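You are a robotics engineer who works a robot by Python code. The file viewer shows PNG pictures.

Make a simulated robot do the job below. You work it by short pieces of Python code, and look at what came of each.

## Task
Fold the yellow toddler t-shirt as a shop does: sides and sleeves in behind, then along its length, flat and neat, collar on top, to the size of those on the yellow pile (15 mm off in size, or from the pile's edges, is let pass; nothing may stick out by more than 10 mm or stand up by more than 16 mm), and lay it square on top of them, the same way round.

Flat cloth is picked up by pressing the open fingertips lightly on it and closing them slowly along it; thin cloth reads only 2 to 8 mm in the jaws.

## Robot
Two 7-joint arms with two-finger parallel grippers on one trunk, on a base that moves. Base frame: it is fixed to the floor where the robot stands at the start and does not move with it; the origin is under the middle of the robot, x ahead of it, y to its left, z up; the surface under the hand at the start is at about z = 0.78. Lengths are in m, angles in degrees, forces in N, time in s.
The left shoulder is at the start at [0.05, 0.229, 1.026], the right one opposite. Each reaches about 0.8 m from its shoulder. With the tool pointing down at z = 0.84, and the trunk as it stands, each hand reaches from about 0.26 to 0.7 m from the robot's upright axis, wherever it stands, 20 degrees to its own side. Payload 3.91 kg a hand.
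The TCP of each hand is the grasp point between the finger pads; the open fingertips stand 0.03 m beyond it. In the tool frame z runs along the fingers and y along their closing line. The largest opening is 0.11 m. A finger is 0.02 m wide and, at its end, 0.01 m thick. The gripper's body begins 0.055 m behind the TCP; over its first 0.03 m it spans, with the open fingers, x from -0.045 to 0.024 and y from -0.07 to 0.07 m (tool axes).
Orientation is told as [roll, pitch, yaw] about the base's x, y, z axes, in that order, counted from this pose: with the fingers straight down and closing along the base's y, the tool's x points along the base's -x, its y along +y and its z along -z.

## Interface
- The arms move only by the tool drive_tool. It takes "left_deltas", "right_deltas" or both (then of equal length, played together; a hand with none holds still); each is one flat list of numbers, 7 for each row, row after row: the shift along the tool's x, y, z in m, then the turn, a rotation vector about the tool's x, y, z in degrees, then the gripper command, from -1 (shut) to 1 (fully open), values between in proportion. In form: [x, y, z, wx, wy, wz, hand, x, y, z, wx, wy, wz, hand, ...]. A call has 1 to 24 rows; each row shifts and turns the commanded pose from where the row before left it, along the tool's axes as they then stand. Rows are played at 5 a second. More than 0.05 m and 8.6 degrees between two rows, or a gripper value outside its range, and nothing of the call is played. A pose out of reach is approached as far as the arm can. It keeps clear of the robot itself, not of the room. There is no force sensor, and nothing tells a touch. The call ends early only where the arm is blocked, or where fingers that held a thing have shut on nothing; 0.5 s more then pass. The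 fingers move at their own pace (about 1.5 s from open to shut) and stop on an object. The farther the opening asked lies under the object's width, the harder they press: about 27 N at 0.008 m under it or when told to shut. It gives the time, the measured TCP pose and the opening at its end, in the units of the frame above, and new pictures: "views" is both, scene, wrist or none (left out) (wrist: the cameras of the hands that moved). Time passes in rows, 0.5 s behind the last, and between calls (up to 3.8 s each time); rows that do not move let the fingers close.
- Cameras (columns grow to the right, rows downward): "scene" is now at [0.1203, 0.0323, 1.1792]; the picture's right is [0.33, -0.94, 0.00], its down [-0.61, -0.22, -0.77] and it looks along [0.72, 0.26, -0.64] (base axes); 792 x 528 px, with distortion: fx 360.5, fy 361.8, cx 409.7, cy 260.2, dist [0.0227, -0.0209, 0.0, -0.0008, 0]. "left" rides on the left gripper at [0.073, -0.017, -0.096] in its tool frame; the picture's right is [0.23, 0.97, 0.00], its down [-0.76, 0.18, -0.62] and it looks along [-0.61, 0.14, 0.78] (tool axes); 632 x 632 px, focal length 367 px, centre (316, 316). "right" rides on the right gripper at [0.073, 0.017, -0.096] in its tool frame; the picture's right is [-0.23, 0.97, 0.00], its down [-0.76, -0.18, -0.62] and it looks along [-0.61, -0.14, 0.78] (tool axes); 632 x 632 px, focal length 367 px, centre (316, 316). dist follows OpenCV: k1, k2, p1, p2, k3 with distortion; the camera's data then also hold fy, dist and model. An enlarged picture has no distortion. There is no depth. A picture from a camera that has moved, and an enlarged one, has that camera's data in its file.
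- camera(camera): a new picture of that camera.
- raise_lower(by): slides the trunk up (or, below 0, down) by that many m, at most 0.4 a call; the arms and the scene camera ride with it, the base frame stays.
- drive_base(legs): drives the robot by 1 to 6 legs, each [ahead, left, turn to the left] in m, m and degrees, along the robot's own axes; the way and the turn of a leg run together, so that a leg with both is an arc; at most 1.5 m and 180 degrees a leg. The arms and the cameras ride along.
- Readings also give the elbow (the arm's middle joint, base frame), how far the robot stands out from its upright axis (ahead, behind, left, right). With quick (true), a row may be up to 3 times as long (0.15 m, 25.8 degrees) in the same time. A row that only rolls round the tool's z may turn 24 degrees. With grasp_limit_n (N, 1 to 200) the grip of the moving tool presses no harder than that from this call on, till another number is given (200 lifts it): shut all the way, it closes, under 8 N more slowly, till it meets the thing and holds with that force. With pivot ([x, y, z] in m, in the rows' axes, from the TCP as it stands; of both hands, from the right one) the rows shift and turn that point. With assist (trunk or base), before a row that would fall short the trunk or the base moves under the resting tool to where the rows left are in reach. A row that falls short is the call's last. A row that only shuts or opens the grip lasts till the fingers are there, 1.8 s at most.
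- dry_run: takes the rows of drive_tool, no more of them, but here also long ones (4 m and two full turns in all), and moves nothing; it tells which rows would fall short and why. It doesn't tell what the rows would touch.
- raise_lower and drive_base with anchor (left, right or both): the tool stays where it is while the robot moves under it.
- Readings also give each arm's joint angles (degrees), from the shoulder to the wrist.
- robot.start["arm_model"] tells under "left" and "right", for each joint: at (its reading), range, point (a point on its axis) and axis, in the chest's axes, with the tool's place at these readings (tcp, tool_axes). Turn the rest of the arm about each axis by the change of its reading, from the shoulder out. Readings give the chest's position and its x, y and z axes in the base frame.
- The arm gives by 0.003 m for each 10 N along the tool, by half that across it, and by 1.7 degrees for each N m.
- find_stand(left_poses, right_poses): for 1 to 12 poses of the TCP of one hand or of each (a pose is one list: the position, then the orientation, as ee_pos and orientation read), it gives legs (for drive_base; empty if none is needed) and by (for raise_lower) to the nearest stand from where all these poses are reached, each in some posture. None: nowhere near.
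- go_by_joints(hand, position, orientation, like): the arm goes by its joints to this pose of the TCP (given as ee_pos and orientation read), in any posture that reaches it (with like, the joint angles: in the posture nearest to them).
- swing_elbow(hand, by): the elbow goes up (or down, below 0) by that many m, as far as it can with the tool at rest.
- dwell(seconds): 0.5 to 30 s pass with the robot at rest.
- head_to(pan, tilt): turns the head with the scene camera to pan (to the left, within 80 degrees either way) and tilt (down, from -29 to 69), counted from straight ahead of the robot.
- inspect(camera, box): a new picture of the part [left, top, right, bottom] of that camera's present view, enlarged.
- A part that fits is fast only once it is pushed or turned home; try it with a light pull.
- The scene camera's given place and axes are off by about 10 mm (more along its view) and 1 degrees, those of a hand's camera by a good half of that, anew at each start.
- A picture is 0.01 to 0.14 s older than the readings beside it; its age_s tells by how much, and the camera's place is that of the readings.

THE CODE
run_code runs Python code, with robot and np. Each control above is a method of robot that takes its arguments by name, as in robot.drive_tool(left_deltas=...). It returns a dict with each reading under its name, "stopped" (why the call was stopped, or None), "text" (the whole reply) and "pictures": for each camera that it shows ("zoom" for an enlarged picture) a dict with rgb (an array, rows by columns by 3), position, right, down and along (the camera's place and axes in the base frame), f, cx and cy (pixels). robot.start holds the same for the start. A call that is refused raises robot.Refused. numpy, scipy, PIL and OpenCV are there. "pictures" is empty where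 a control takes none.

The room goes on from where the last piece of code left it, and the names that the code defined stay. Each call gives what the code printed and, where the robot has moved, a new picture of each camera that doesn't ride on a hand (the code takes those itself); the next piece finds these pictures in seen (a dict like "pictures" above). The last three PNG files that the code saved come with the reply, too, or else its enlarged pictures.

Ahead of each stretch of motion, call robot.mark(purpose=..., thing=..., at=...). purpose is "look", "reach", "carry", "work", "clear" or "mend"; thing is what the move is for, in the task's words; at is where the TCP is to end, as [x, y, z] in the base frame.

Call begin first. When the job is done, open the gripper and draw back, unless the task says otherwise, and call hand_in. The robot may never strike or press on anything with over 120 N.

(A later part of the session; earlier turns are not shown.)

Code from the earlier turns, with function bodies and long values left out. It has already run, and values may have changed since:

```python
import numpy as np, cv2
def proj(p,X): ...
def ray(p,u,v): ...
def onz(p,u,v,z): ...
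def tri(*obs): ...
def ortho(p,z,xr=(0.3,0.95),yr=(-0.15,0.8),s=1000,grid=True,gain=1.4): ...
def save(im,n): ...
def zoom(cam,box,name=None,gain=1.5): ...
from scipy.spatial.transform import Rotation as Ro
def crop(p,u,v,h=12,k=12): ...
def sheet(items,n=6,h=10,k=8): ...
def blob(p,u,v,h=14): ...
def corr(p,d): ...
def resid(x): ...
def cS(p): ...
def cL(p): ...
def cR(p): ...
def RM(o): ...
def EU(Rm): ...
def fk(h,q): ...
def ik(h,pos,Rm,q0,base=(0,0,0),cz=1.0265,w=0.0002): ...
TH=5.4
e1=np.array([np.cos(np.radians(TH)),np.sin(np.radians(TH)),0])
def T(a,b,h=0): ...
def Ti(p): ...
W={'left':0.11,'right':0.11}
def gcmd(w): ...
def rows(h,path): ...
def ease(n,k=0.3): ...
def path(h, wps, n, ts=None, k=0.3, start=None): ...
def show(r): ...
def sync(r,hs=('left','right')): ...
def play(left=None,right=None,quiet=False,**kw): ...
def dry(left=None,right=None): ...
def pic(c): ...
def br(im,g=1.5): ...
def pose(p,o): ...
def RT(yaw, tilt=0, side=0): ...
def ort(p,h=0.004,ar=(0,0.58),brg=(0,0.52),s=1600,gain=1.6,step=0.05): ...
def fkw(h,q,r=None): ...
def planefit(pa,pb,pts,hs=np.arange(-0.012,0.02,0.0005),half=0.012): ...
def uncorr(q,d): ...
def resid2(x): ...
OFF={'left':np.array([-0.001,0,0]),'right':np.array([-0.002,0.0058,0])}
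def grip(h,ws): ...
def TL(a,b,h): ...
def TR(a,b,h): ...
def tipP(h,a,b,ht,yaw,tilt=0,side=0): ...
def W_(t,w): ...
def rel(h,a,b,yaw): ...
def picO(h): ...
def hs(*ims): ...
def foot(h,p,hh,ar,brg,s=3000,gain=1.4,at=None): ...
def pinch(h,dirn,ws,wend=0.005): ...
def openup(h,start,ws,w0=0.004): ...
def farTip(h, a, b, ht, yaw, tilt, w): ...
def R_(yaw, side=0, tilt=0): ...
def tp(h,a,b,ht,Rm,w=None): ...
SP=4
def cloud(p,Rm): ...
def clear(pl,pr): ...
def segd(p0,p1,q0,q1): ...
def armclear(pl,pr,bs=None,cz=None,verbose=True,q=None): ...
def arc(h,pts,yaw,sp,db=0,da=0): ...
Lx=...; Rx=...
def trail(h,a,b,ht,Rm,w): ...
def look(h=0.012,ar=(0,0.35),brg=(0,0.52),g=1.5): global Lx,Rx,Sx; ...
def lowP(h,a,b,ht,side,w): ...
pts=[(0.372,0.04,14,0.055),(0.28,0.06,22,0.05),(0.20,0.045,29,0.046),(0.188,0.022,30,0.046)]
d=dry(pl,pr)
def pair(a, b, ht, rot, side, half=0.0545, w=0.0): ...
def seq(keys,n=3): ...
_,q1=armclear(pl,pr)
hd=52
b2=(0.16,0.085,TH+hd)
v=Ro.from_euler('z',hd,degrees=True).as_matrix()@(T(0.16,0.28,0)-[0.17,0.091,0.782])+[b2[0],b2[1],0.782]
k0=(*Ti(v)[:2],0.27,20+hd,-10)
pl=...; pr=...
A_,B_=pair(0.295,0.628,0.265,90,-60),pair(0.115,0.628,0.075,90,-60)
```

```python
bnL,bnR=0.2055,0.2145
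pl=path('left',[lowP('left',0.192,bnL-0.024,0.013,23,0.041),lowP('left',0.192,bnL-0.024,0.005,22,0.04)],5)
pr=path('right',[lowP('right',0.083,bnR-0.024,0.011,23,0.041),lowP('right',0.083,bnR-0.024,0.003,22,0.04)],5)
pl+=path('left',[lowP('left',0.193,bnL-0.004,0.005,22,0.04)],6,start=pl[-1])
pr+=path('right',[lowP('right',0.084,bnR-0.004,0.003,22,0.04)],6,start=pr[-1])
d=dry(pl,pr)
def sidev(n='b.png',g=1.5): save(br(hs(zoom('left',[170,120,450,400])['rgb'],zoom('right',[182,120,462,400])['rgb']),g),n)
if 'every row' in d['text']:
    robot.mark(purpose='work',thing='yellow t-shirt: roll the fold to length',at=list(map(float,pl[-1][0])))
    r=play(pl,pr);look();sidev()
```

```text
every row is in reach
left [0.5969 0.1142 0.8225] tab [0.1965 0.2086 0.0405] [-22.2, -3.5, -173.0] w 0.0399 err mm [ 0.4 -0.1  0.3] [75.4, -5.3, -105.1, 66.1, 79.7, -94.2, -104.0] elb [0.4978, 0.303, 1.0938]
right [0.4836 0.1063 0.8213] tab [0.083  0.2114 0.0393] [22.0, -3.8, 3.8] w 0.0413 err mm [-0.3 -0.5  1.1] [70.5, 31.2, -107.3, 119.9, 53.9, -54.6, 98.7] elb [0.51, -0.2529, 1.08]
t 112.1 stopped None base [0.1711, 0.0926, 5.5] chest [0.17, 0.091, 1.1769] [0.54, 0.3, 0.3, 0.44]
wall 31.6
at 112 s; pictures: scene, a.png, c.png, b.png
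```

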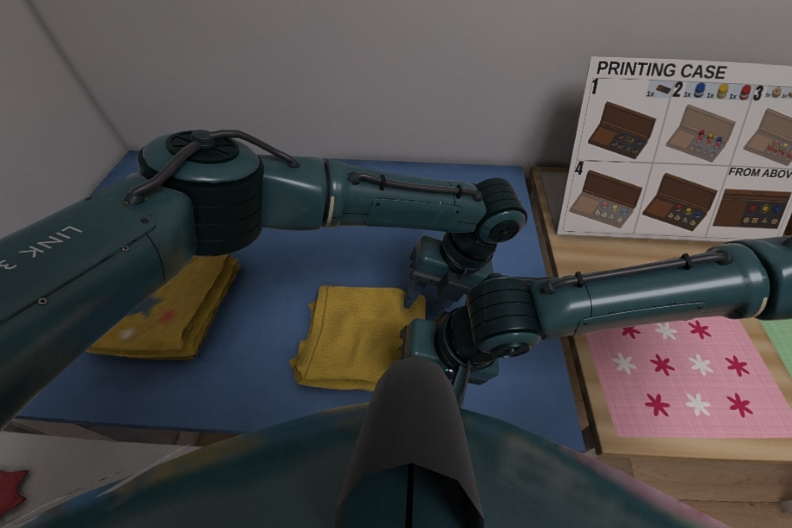

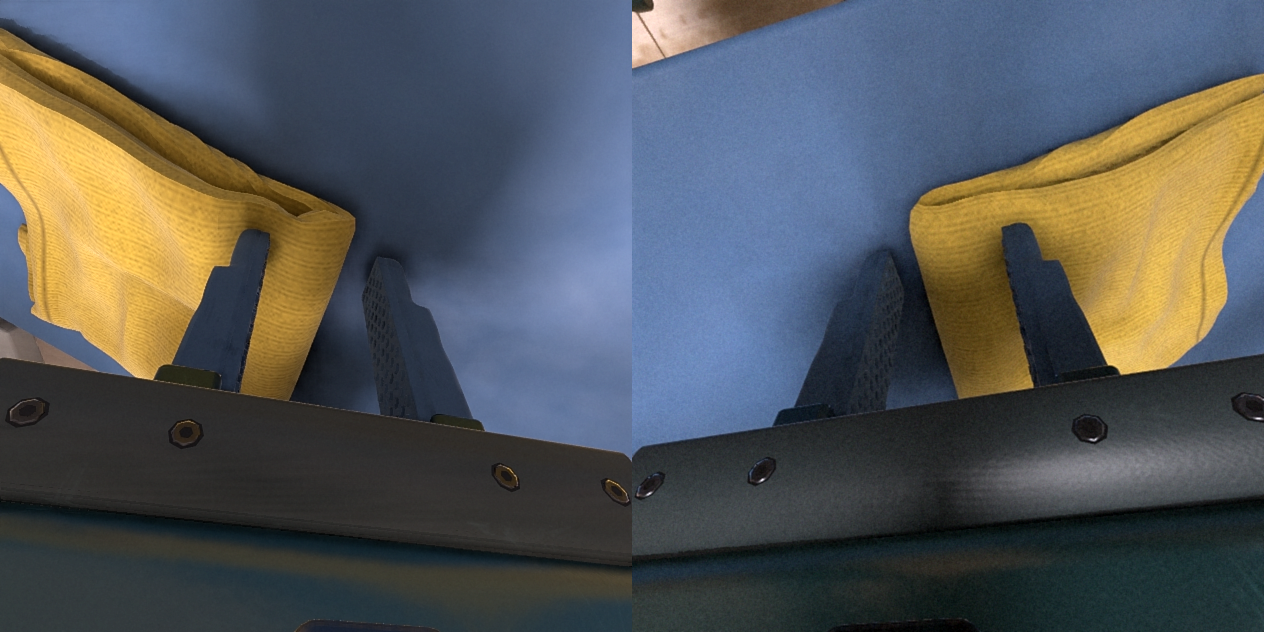

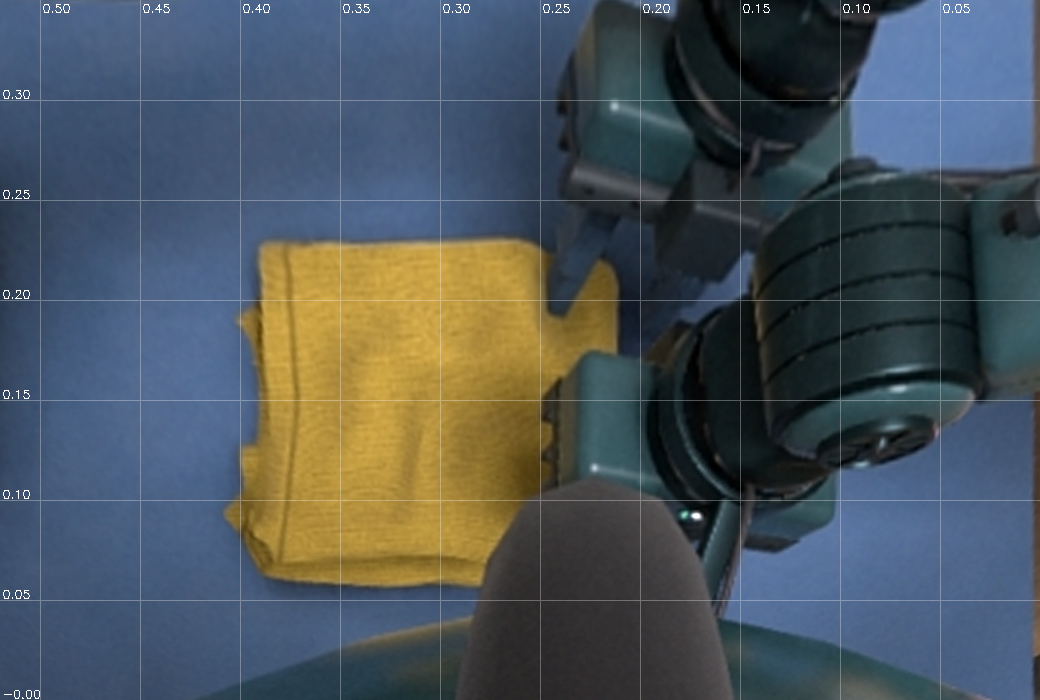

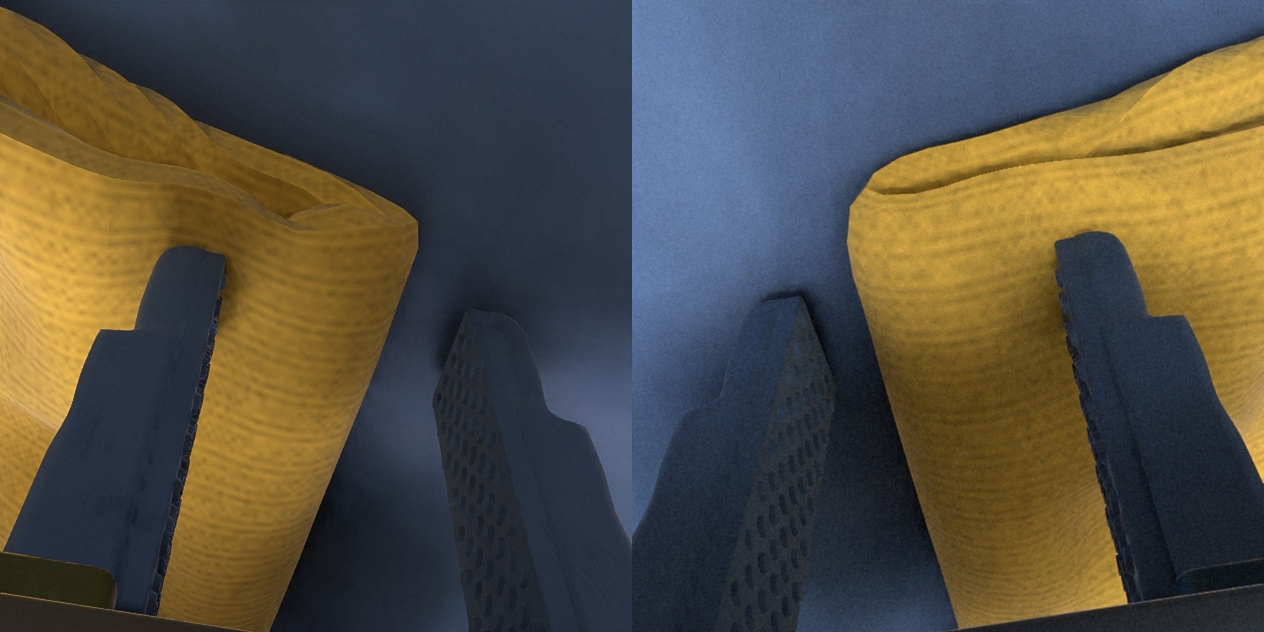

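```python
pl=path('left',[lowP('left',0.193,bnL+0.016,0.005,22,0.04)],6)
pr=path('right',[lowP('right',0.084,bnR+0.016,0.003,22,0.04)],6)
robot.mark(purpose='work',thing='yellow t-shirt: roll the fold to length',at=list(map(float,pl[-1][0])))
r=play(pl,pr);look();sidev()
```

```text
left [0.5943 0.1342 0.8226] tab [0.1958 0.2288 0.0406] [-22.2, -3.5, -173.0] w 0.0399 err mm [-0.3  0.   0.4] [75.7, -1.4, -105.2, 70.6, 79.2, -94.0, -103.3] elb [0.4991, 0.324, 1.0959]
right [0.4818 0.1264 0.8211] tab [0.0831 0.2316 0.0391] [21.9, -3.8, 3.8] w 0.0381 err mm [-0.3 -0.3  0.9] [69.8, 27.3, -106.2, 117.8, 53.8, -56.0, 100.2] elb [0.516, -0.233, 1.073]
t 114.1 stopped None base [0.1711, 0.0926, 5.5] chest [0.17, 0.091, 1.1769] [0.54, 0.3, 0.3, 0.41]
wall 29.2
at 114 s; pictures: scene, a.png, c.png, b.png
```

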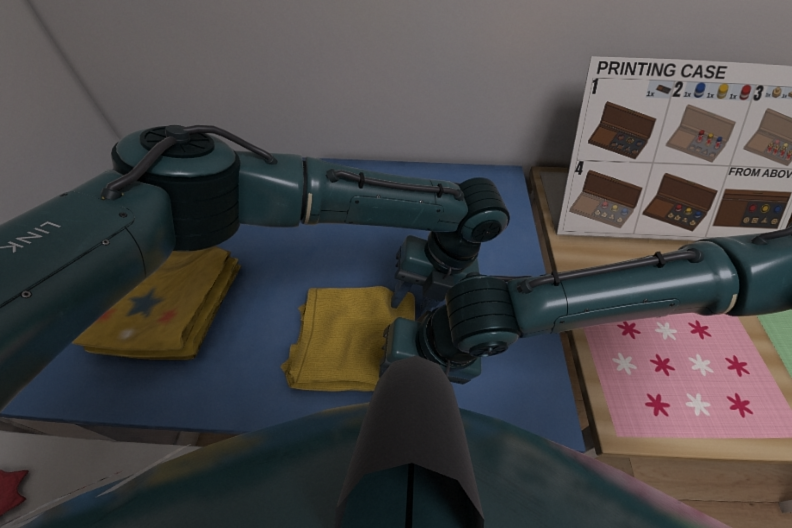

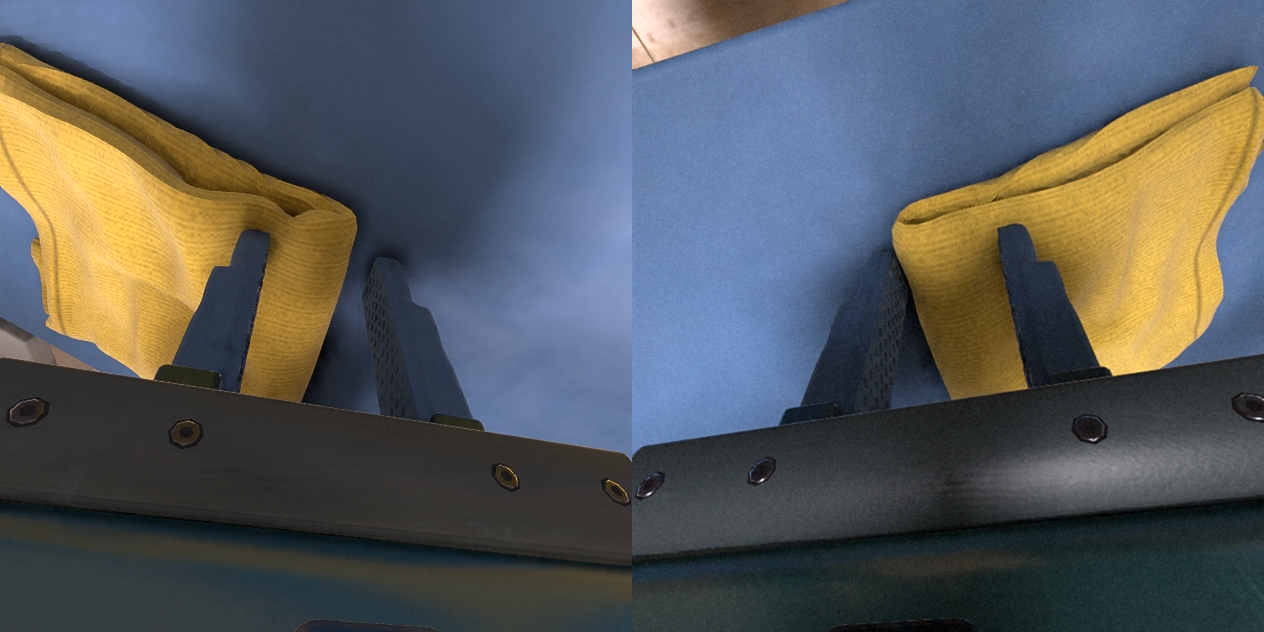

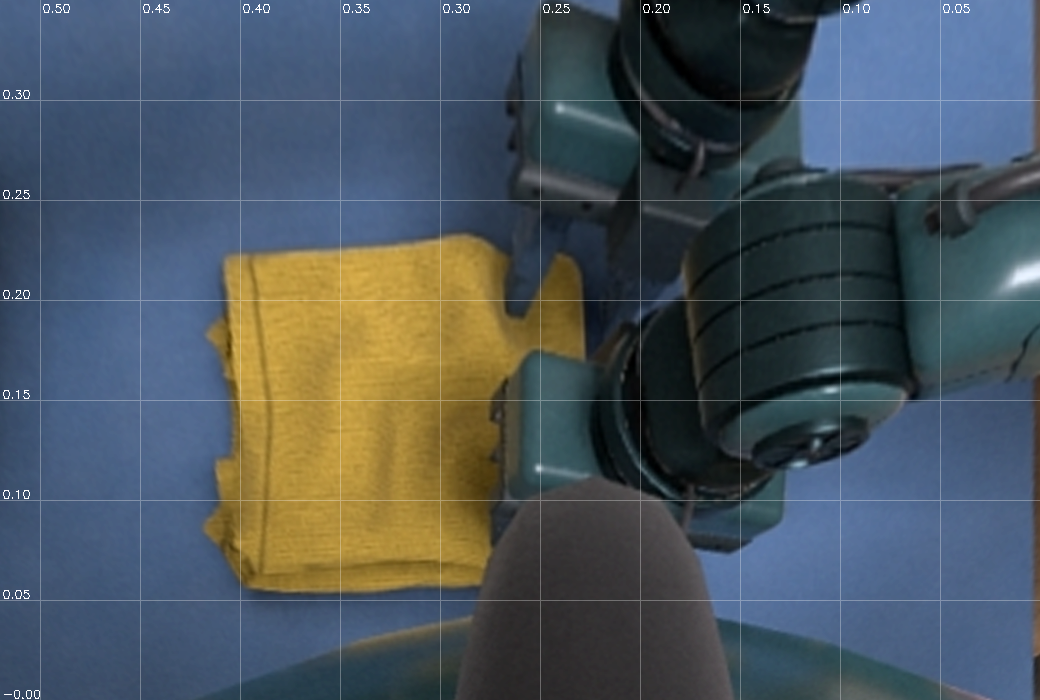

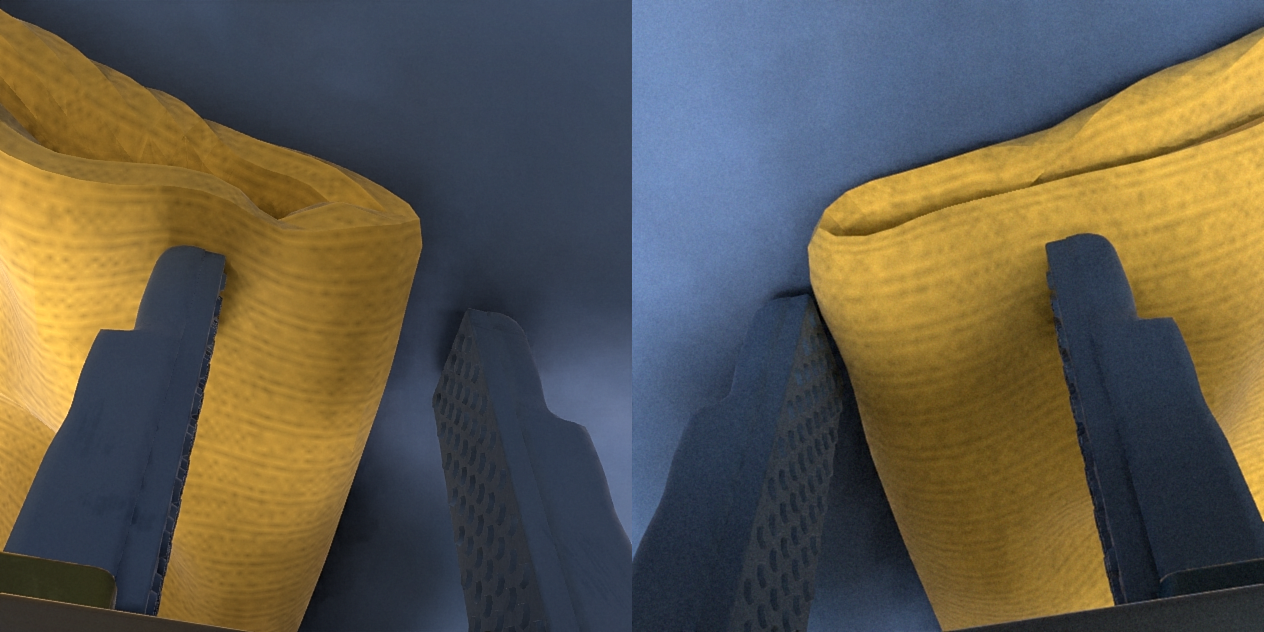

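```python
bnL,bnR=0.229,0.2315
def crest(h,a,bn,dh):
    p=path(h,[lowP(h,a,bn-0.008,0.008+dh,34,0.038),lowP(h,a,bn-0.009,0.013+dh,41,0.025),lowP(h,a,bn-0.005,0.0072+dh,42,0.021)],10,ts=[0.4,0.72,1],k=0.2)
    return p
pl=crest('left',0.193,bnL,0);pr=crest('right',0.084,bnR,-0.002)
d=dry(pl,pr)
if 'every row' in d['text']:
    robot.mark(purpose='reach',thing='yellow t-shirt: crest of the fold',at=list(map(float,pl[-1][0])))
    r=play(pl,pr);look();sidev()
```

```text
every row is in reach
left [0.596  0.117  0.8187] tab [0.1959 0.2115 0.0367] [-41.9, -2.7, -171.8] w 0.0213 err mm [-0.2 -0.2  0.2] [71.9, -19.3, -112.5, 45.5, 77.9, -107.3, -109.0] elb [0.4791, 0.2291, 1.0789]
right [0.4836 0.103  0.8178] tab [0.0827 0.2081 0.0358] [41.8, -3.2, 2.7] w 0.022 err mm [-0.7 -0.2  1.3] [64.0, 42.1, -107.0, 119.6, 51.2, -29.9, 89.9] elb [0.473, -0.3058, 1.0641]
t 116.5 stopped None base [0.1711, 0.0926, 5.5] chest [0.1701, 0.0909, 1.1753] [0.54, 0.3, 0.3, 0.49]
wall 29.6
at 116 s; pictures: scene, a.png, c.png, b.png
```

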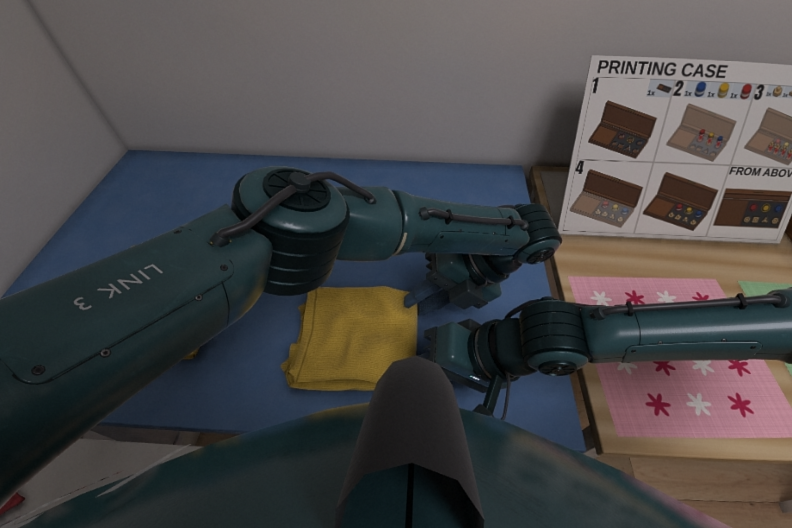

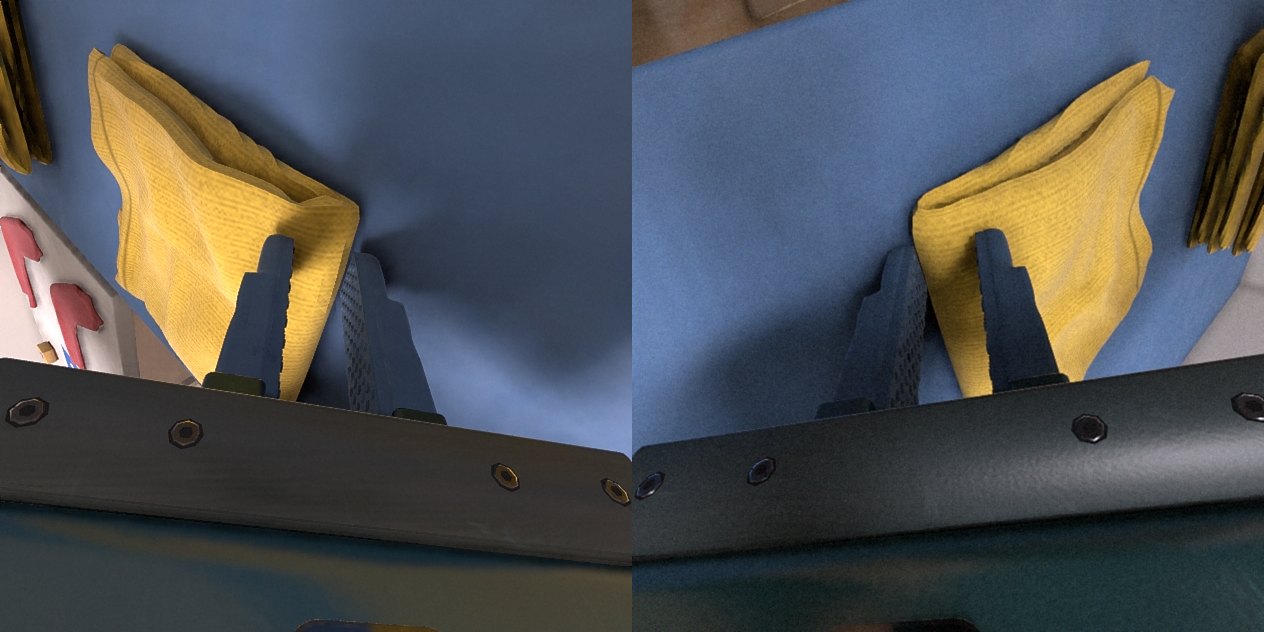

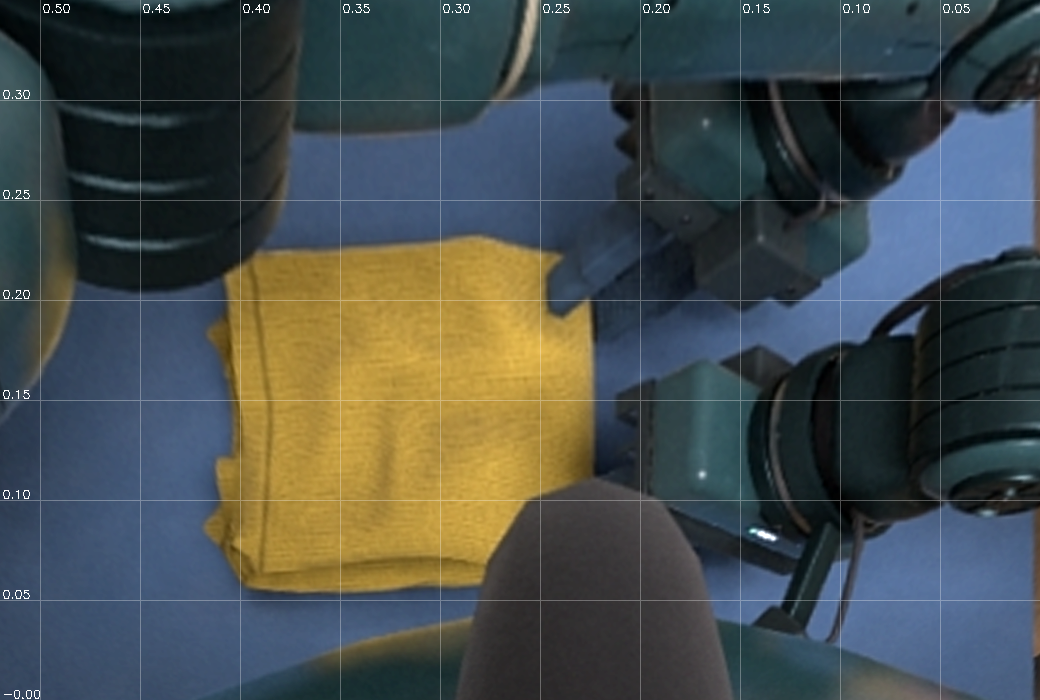

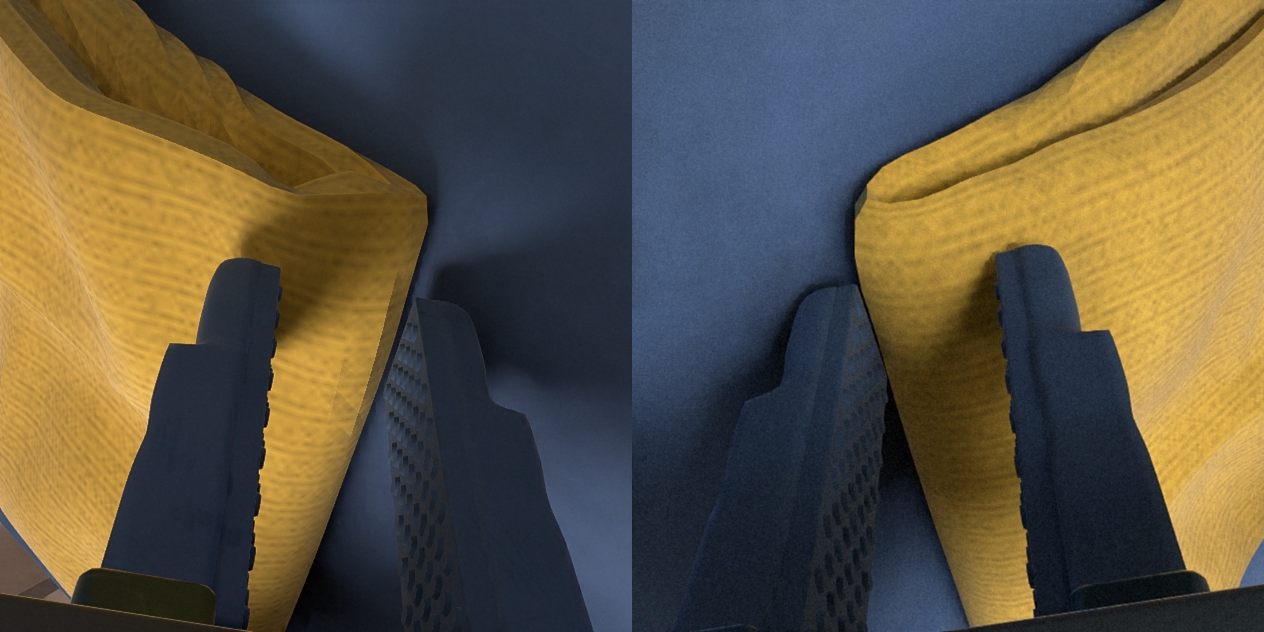

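```python
bnL,bnR=0.224,0.2265
def under(h,a,bn,dh):
    p=path(h,[lowP(h,a,bn-0.009,0.0085+dh,37,0.021),lowP(h,a,bn-0.0095,0.0052+dh,31,0.021)],5,ts=[0.55,1])
    return p+path(h,[lowP(h,a,bn+0.010,0.0052+dh,31,0.021)],6,start=p[-1])
pl=under('left',0.193,bnL,0);pr=under('right',0.084,bnR,-0.0022)
d=dry(pl,pr)
if 'every row' in d['text']:
    robot.mark(purpose='reach',thing='yellow t-shirt: fingers round the fold',at=list(map(float,pl[-1][0])))
    r=play(pl,pr);look();sidev()
```

```text
every row is in reach
left [0.5948 0.1319 0.8188] tab [0.1961 0.2265 0.0368] [-31.1, -2.9, -172.5] w 0.0217 err mm [ 0.1 -1.   0.5] [75.3, -8.1, -108.9, 62.4, 79.6, -99.5, -104.1] elb [0.4961, 0.288, 1.0921]
right [0.482  0.1186 0.8167] tab [0.0825 0.2238 0.0347] [31.2, -3.7, 3.3] w 0.022 err mm [-0.8 -0.4  0.6] [66.0, 34.3, -105.6, 119.2, 50.3, -45.2, 96.4] elb [0.496, -0.268, 1.062]
t 119.0 stopped None base [0.1711, 0.0926, 5.5] chest [0.17, 0.0906, 1.1756] [0.54, 0.3, 0.3, 0.45]
wall 34.2
at 119 s; pictures: scene, a.png, c.png, b.png
```

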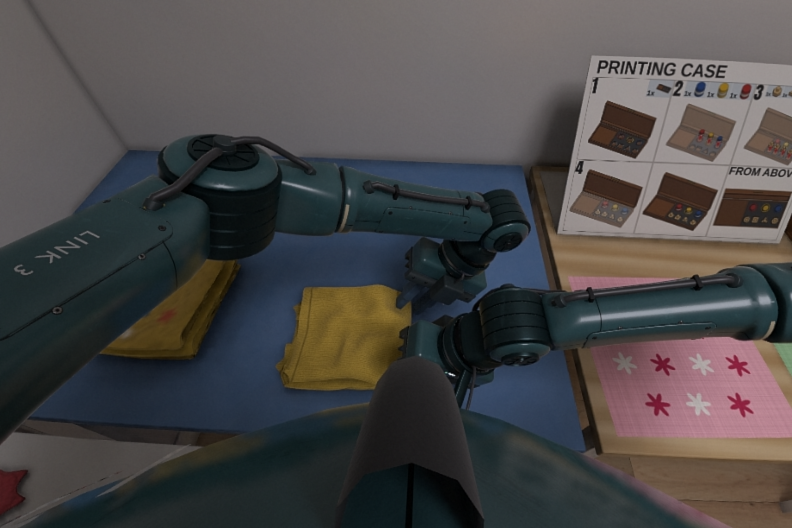

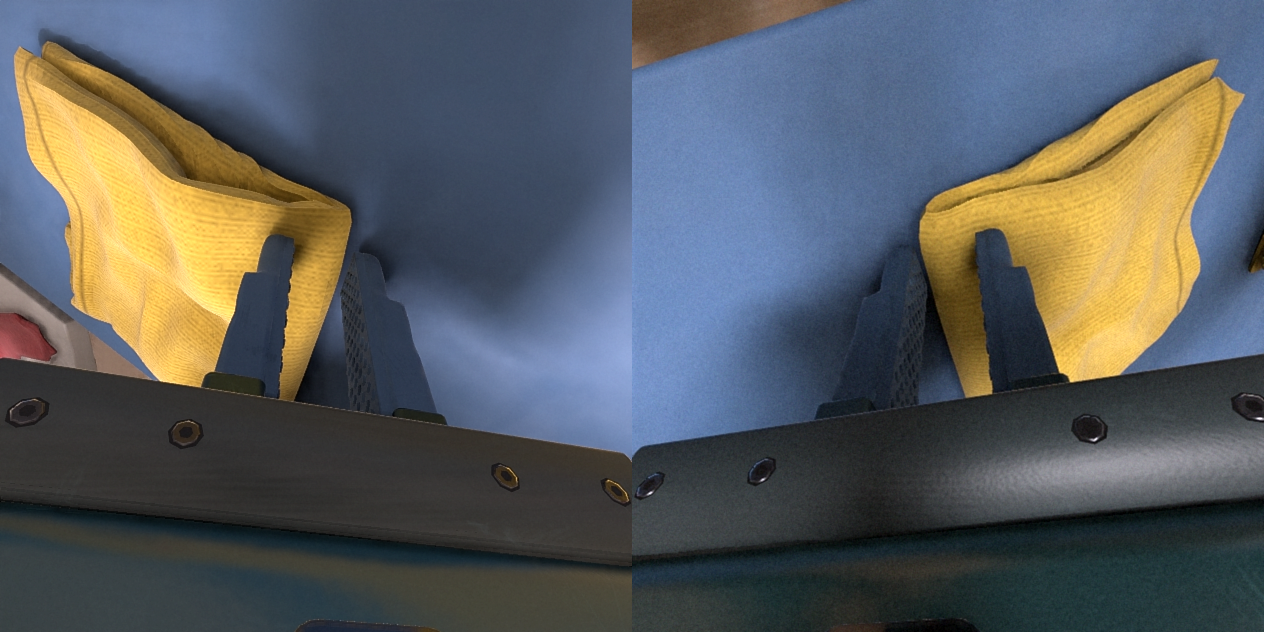

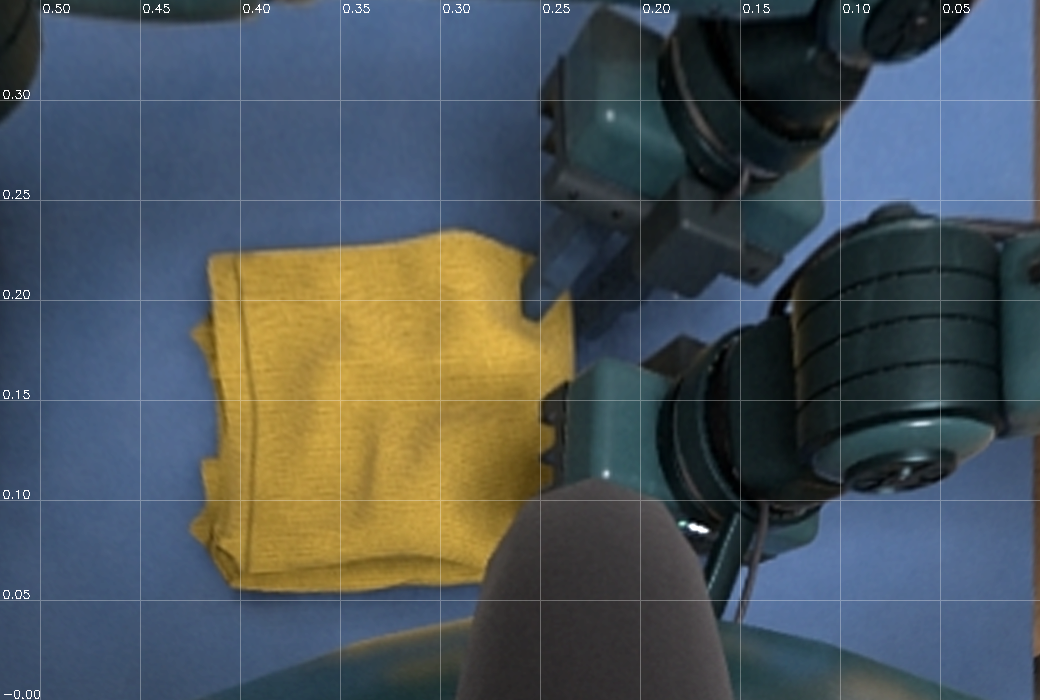

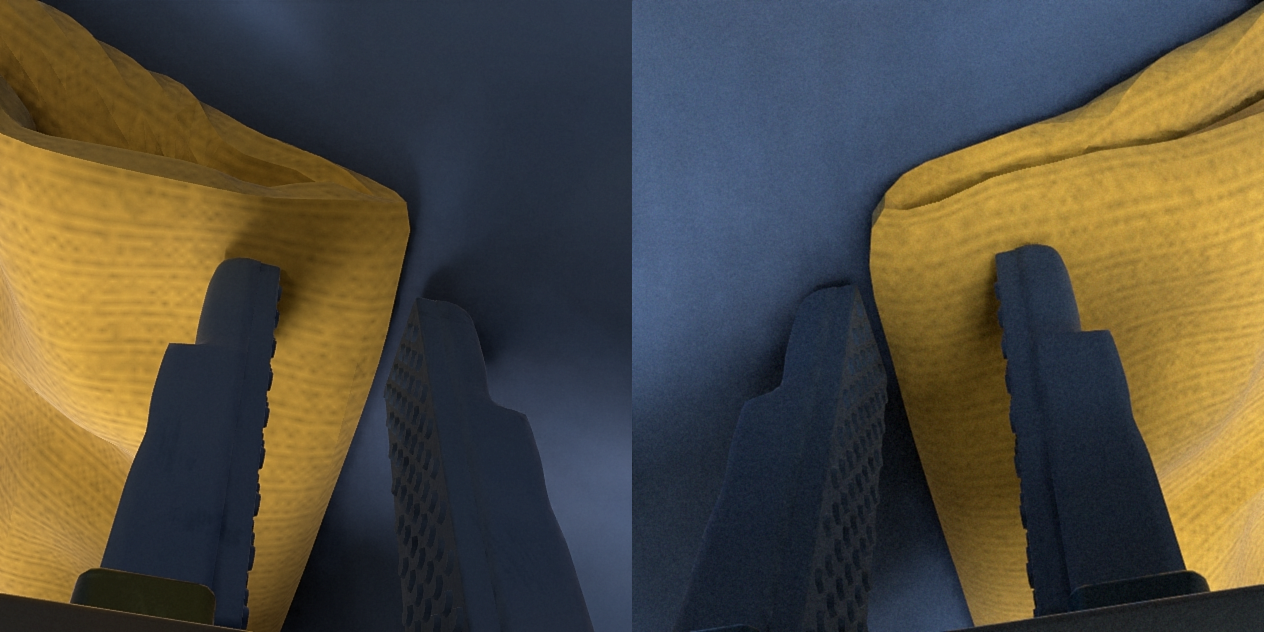

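```python
def bite(h,a,b0,dh):
    out=[]
    for db,ht,w,wc in[(0.003,0.0052,0.021,0.021),(0.006,0.0052,0.017,0.017),(0.0085,0.0062,0.013,0.013),(0.010,0.0075,0.008,0.0),(0.0105,0.0085,0.005,0.0),(0.0105,0.0085,0.005,0.0)]:
        p=lowP(h,a,b0+db,ht+dh,31,w);out.append((p[0],p[1],wc))
    return out
pl=bite('left',0.193,bnL+0.010,0);pr=bite('right',0.084,bnR+0.010,-0.0022)
robot.mark(purpose='work',thing='yellow t-shirt: grip its folded edge',at=list(map(float,pl[-1][0])))
r=play(pl,pr);look();sidev()
```

```text
left [0.5942 0.1365 0.8181] tab [0.1959 0.2311 0.0361] [-31.1, -3.3, -172.5] w 0.0 err mm [-0.2 -0.1  0.7] [75.3, -7.2, -108.8, 63.1, 79.6, -99.6, -104.3] elb [0.497, 0.293, 1.0918]
right [0.4814 0.1221 0.8162] tab [0.0823 0.2274 0.0342] [31.3, -3.7, 3.2] w 0.0053 err mm [-1.  -0.5  1. ] [65.7, 33.7, -105.3, 118.9, 50.0, -45.4, 96.8] elb [0.4971, -0.2661, 1.06]
t 125.7 stopped None base [0.1711, 0.0926, 5.5] chest [0.1701, 0.0908, 1.1756] [0.54, 0.3, 0.3, 0.45]
wall 91.1
at 126 s; pictures: scene, a.png, c.png, b.png
```

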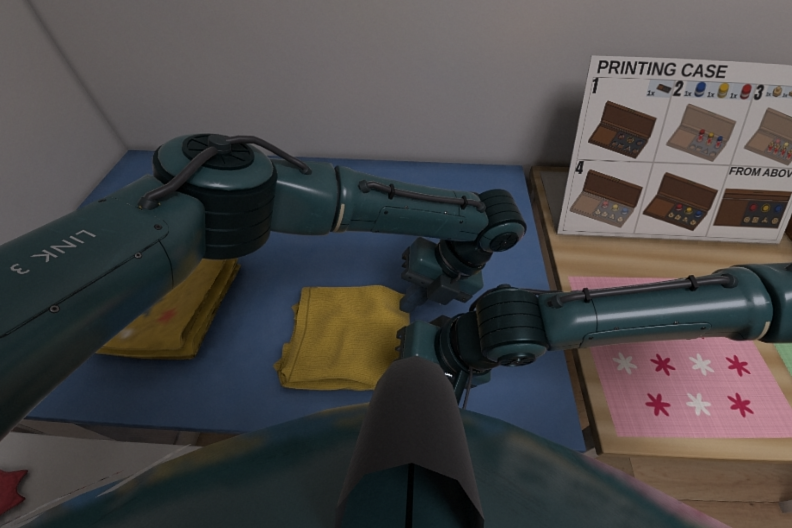

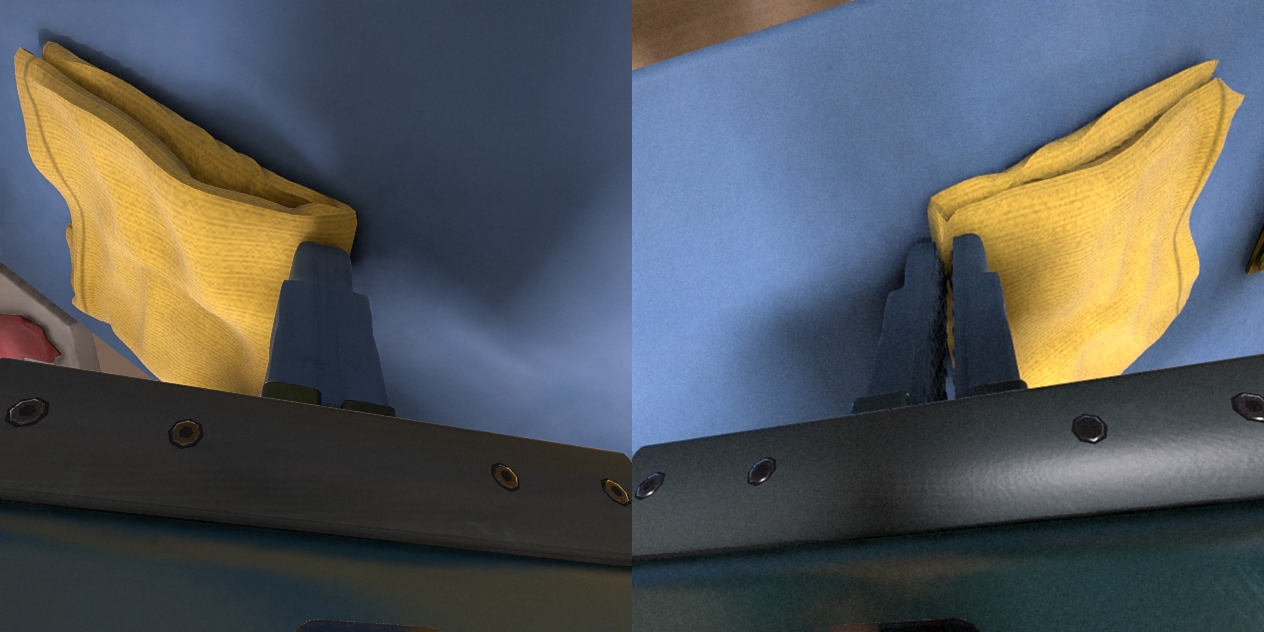

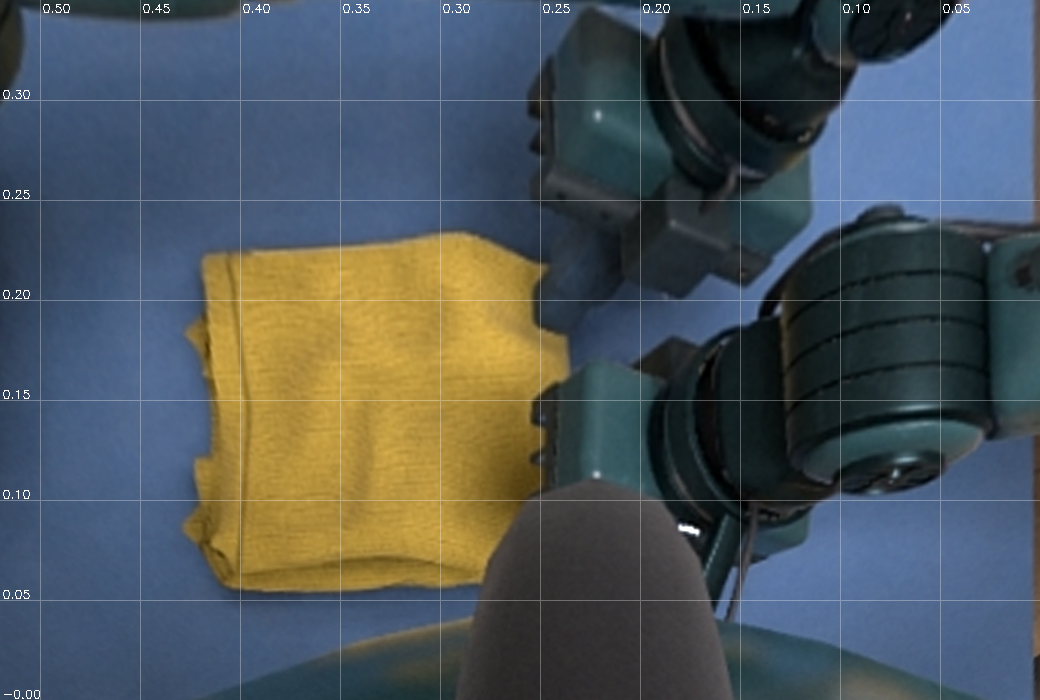

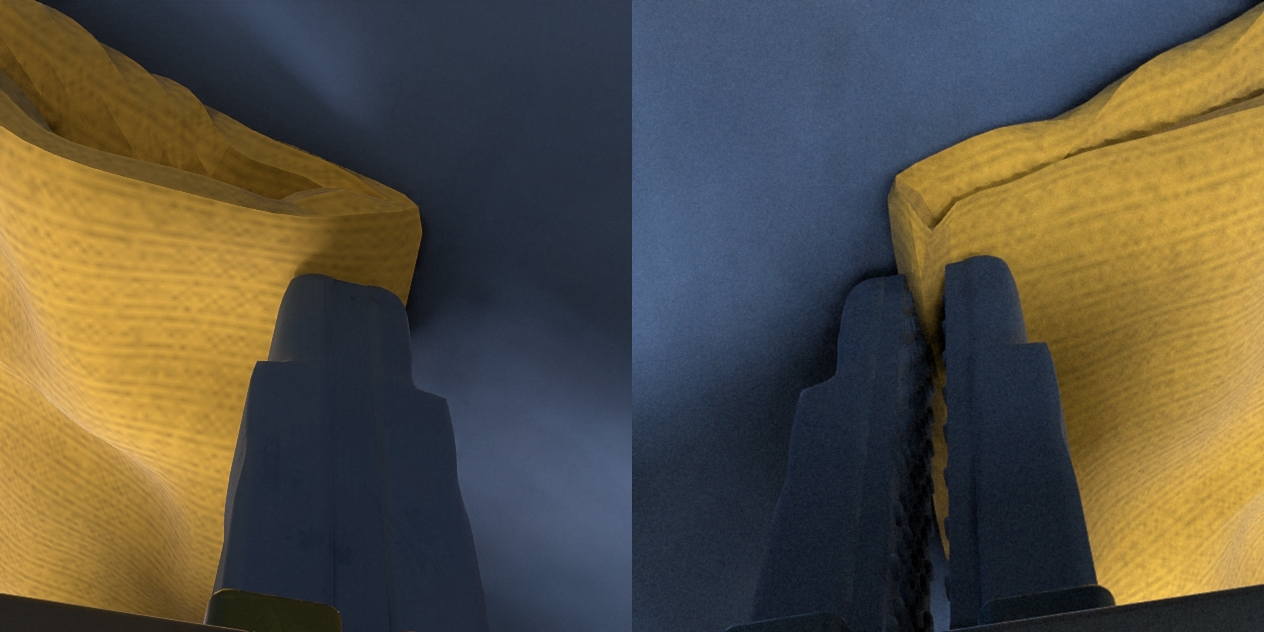

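```python
W['left']=0.0
pl=path('left',[lowP('left',0.193,0.238,0.016,26,0.012),lowP('left',0.193,0.230,0.013,17,0.028),lowP('left',0.193,0.234,0.0018,12,0.028)],9,ts=[0.25,0.6,1],k=0.2)
d=dry(pl)
if 'every row' in d['text']:
    robot.mark(purpose='mend',thing='yellow t-shirt: grip its folded edge again with the left hand',at=list(map(float,pl[-1][0])))
    r=play(pl);look();sidev()
```

```text
every row is in reach
left [0.5937 0.1463 0.8173] tab [0.1963 0.2409 0.0353] [-12.0, -3.5, -173.8] w 0.029 err mm [ 0.3 -0.5  1.3] [74.9, 7.5, -102.2, 79.5, 77.8, -86.2, -104.0] elb [0.494, 0.3719, 1.0911]
right [0.4814 0.122  0.8163] tab [0.0823 0.2273 0.0343] [31.3, -3.7, 3.2] w 0.0053 err mm [-1.  -0.6  1.1] [65.7, 33.7, -105.3, 118.9, 50.0, -45.4, 96.8] elb [0.4971, -0.2661, 1.06]
t 127.8 stopped None base [0.1711, 0.0926, 5.5] chest [0.1698, 0.0908, 1.1757] [0.54, 0.3, 0.31, 0.45]
wall 31.8
at 128 s; pictures: scene, a.png, c.png, b.png
```

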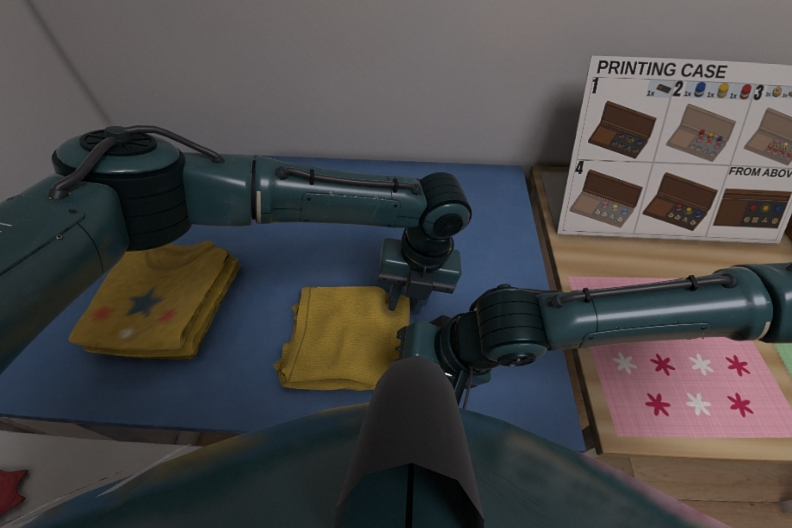

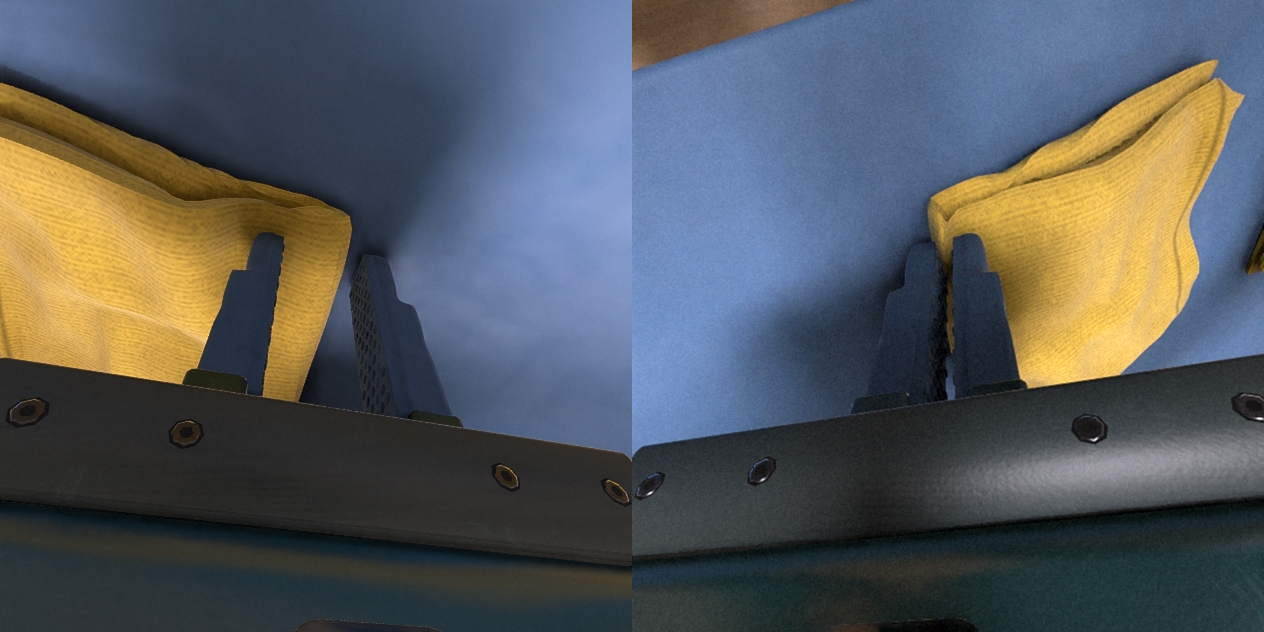

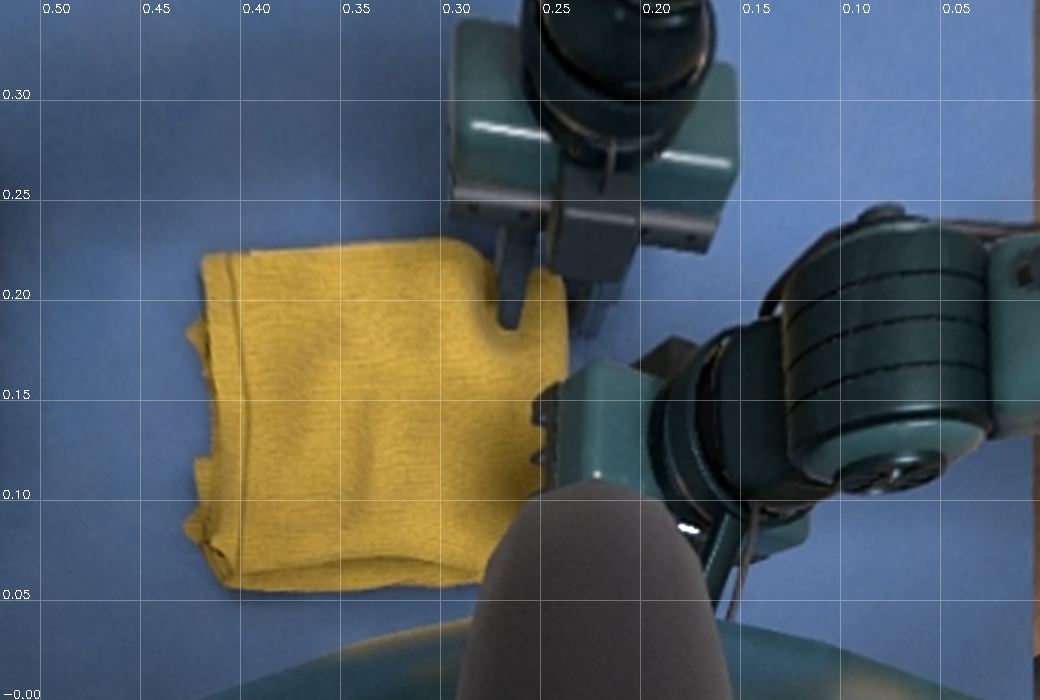

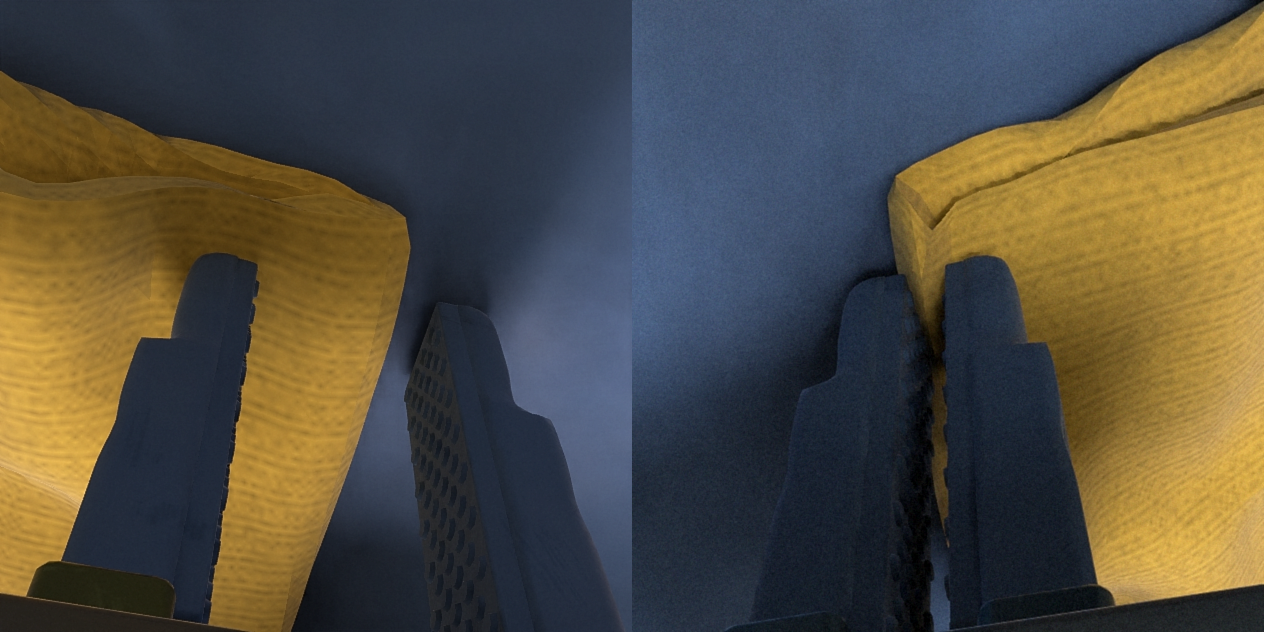

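```python
pl=[lowP('left',0.193,b,ht,sd,w) for b,ht,sd,w in[(0.2365,0.0015,15,0.0245),(0.239,0.0015,19,0.021),(0.2415,0.0018,23,0.0175),(0.244,0.002,27,0.014)]]
robot.mark(purpose='mend',thing='yellow t-shirt: grip its folded edge again with the left hand',at=list(map(float,pl[-1][0])))
r=play(pl);look();sidev()
```

```text
left [0.5938 0.1394 0.8167] tab [0.1958 0.234  0.0347] [-26.8, -3.1, -172.9] w 0.014 err mm [-0.1 -2.6  2.9] [75.6, -3.8, -107.7, 67.5, 79.2, -96.2, -103.5] elb [0.4981, 0.3108, 1.094]
right [0.4811 0.122  0.8163] tab [0.082  0.2273 0.0343] [31.3, -3.7, 3.2] w 0.0053 err mm [-1.3 -0.6  1.1] [65.6, 33.6, -105.3, 118.8, 49.9, -45.4, 96.8] elb [0.497, -0.2649, 1.0599]
t 129.1 stopped None base [0.1711, 0.0926, 5.5] chest [0.1693, 0.0908, 1.1765] [0.54, 0.3, 0.3, 0.45]
wall 22.3
at 129 s; pictures: scene, a.png, c.png, b.png
```

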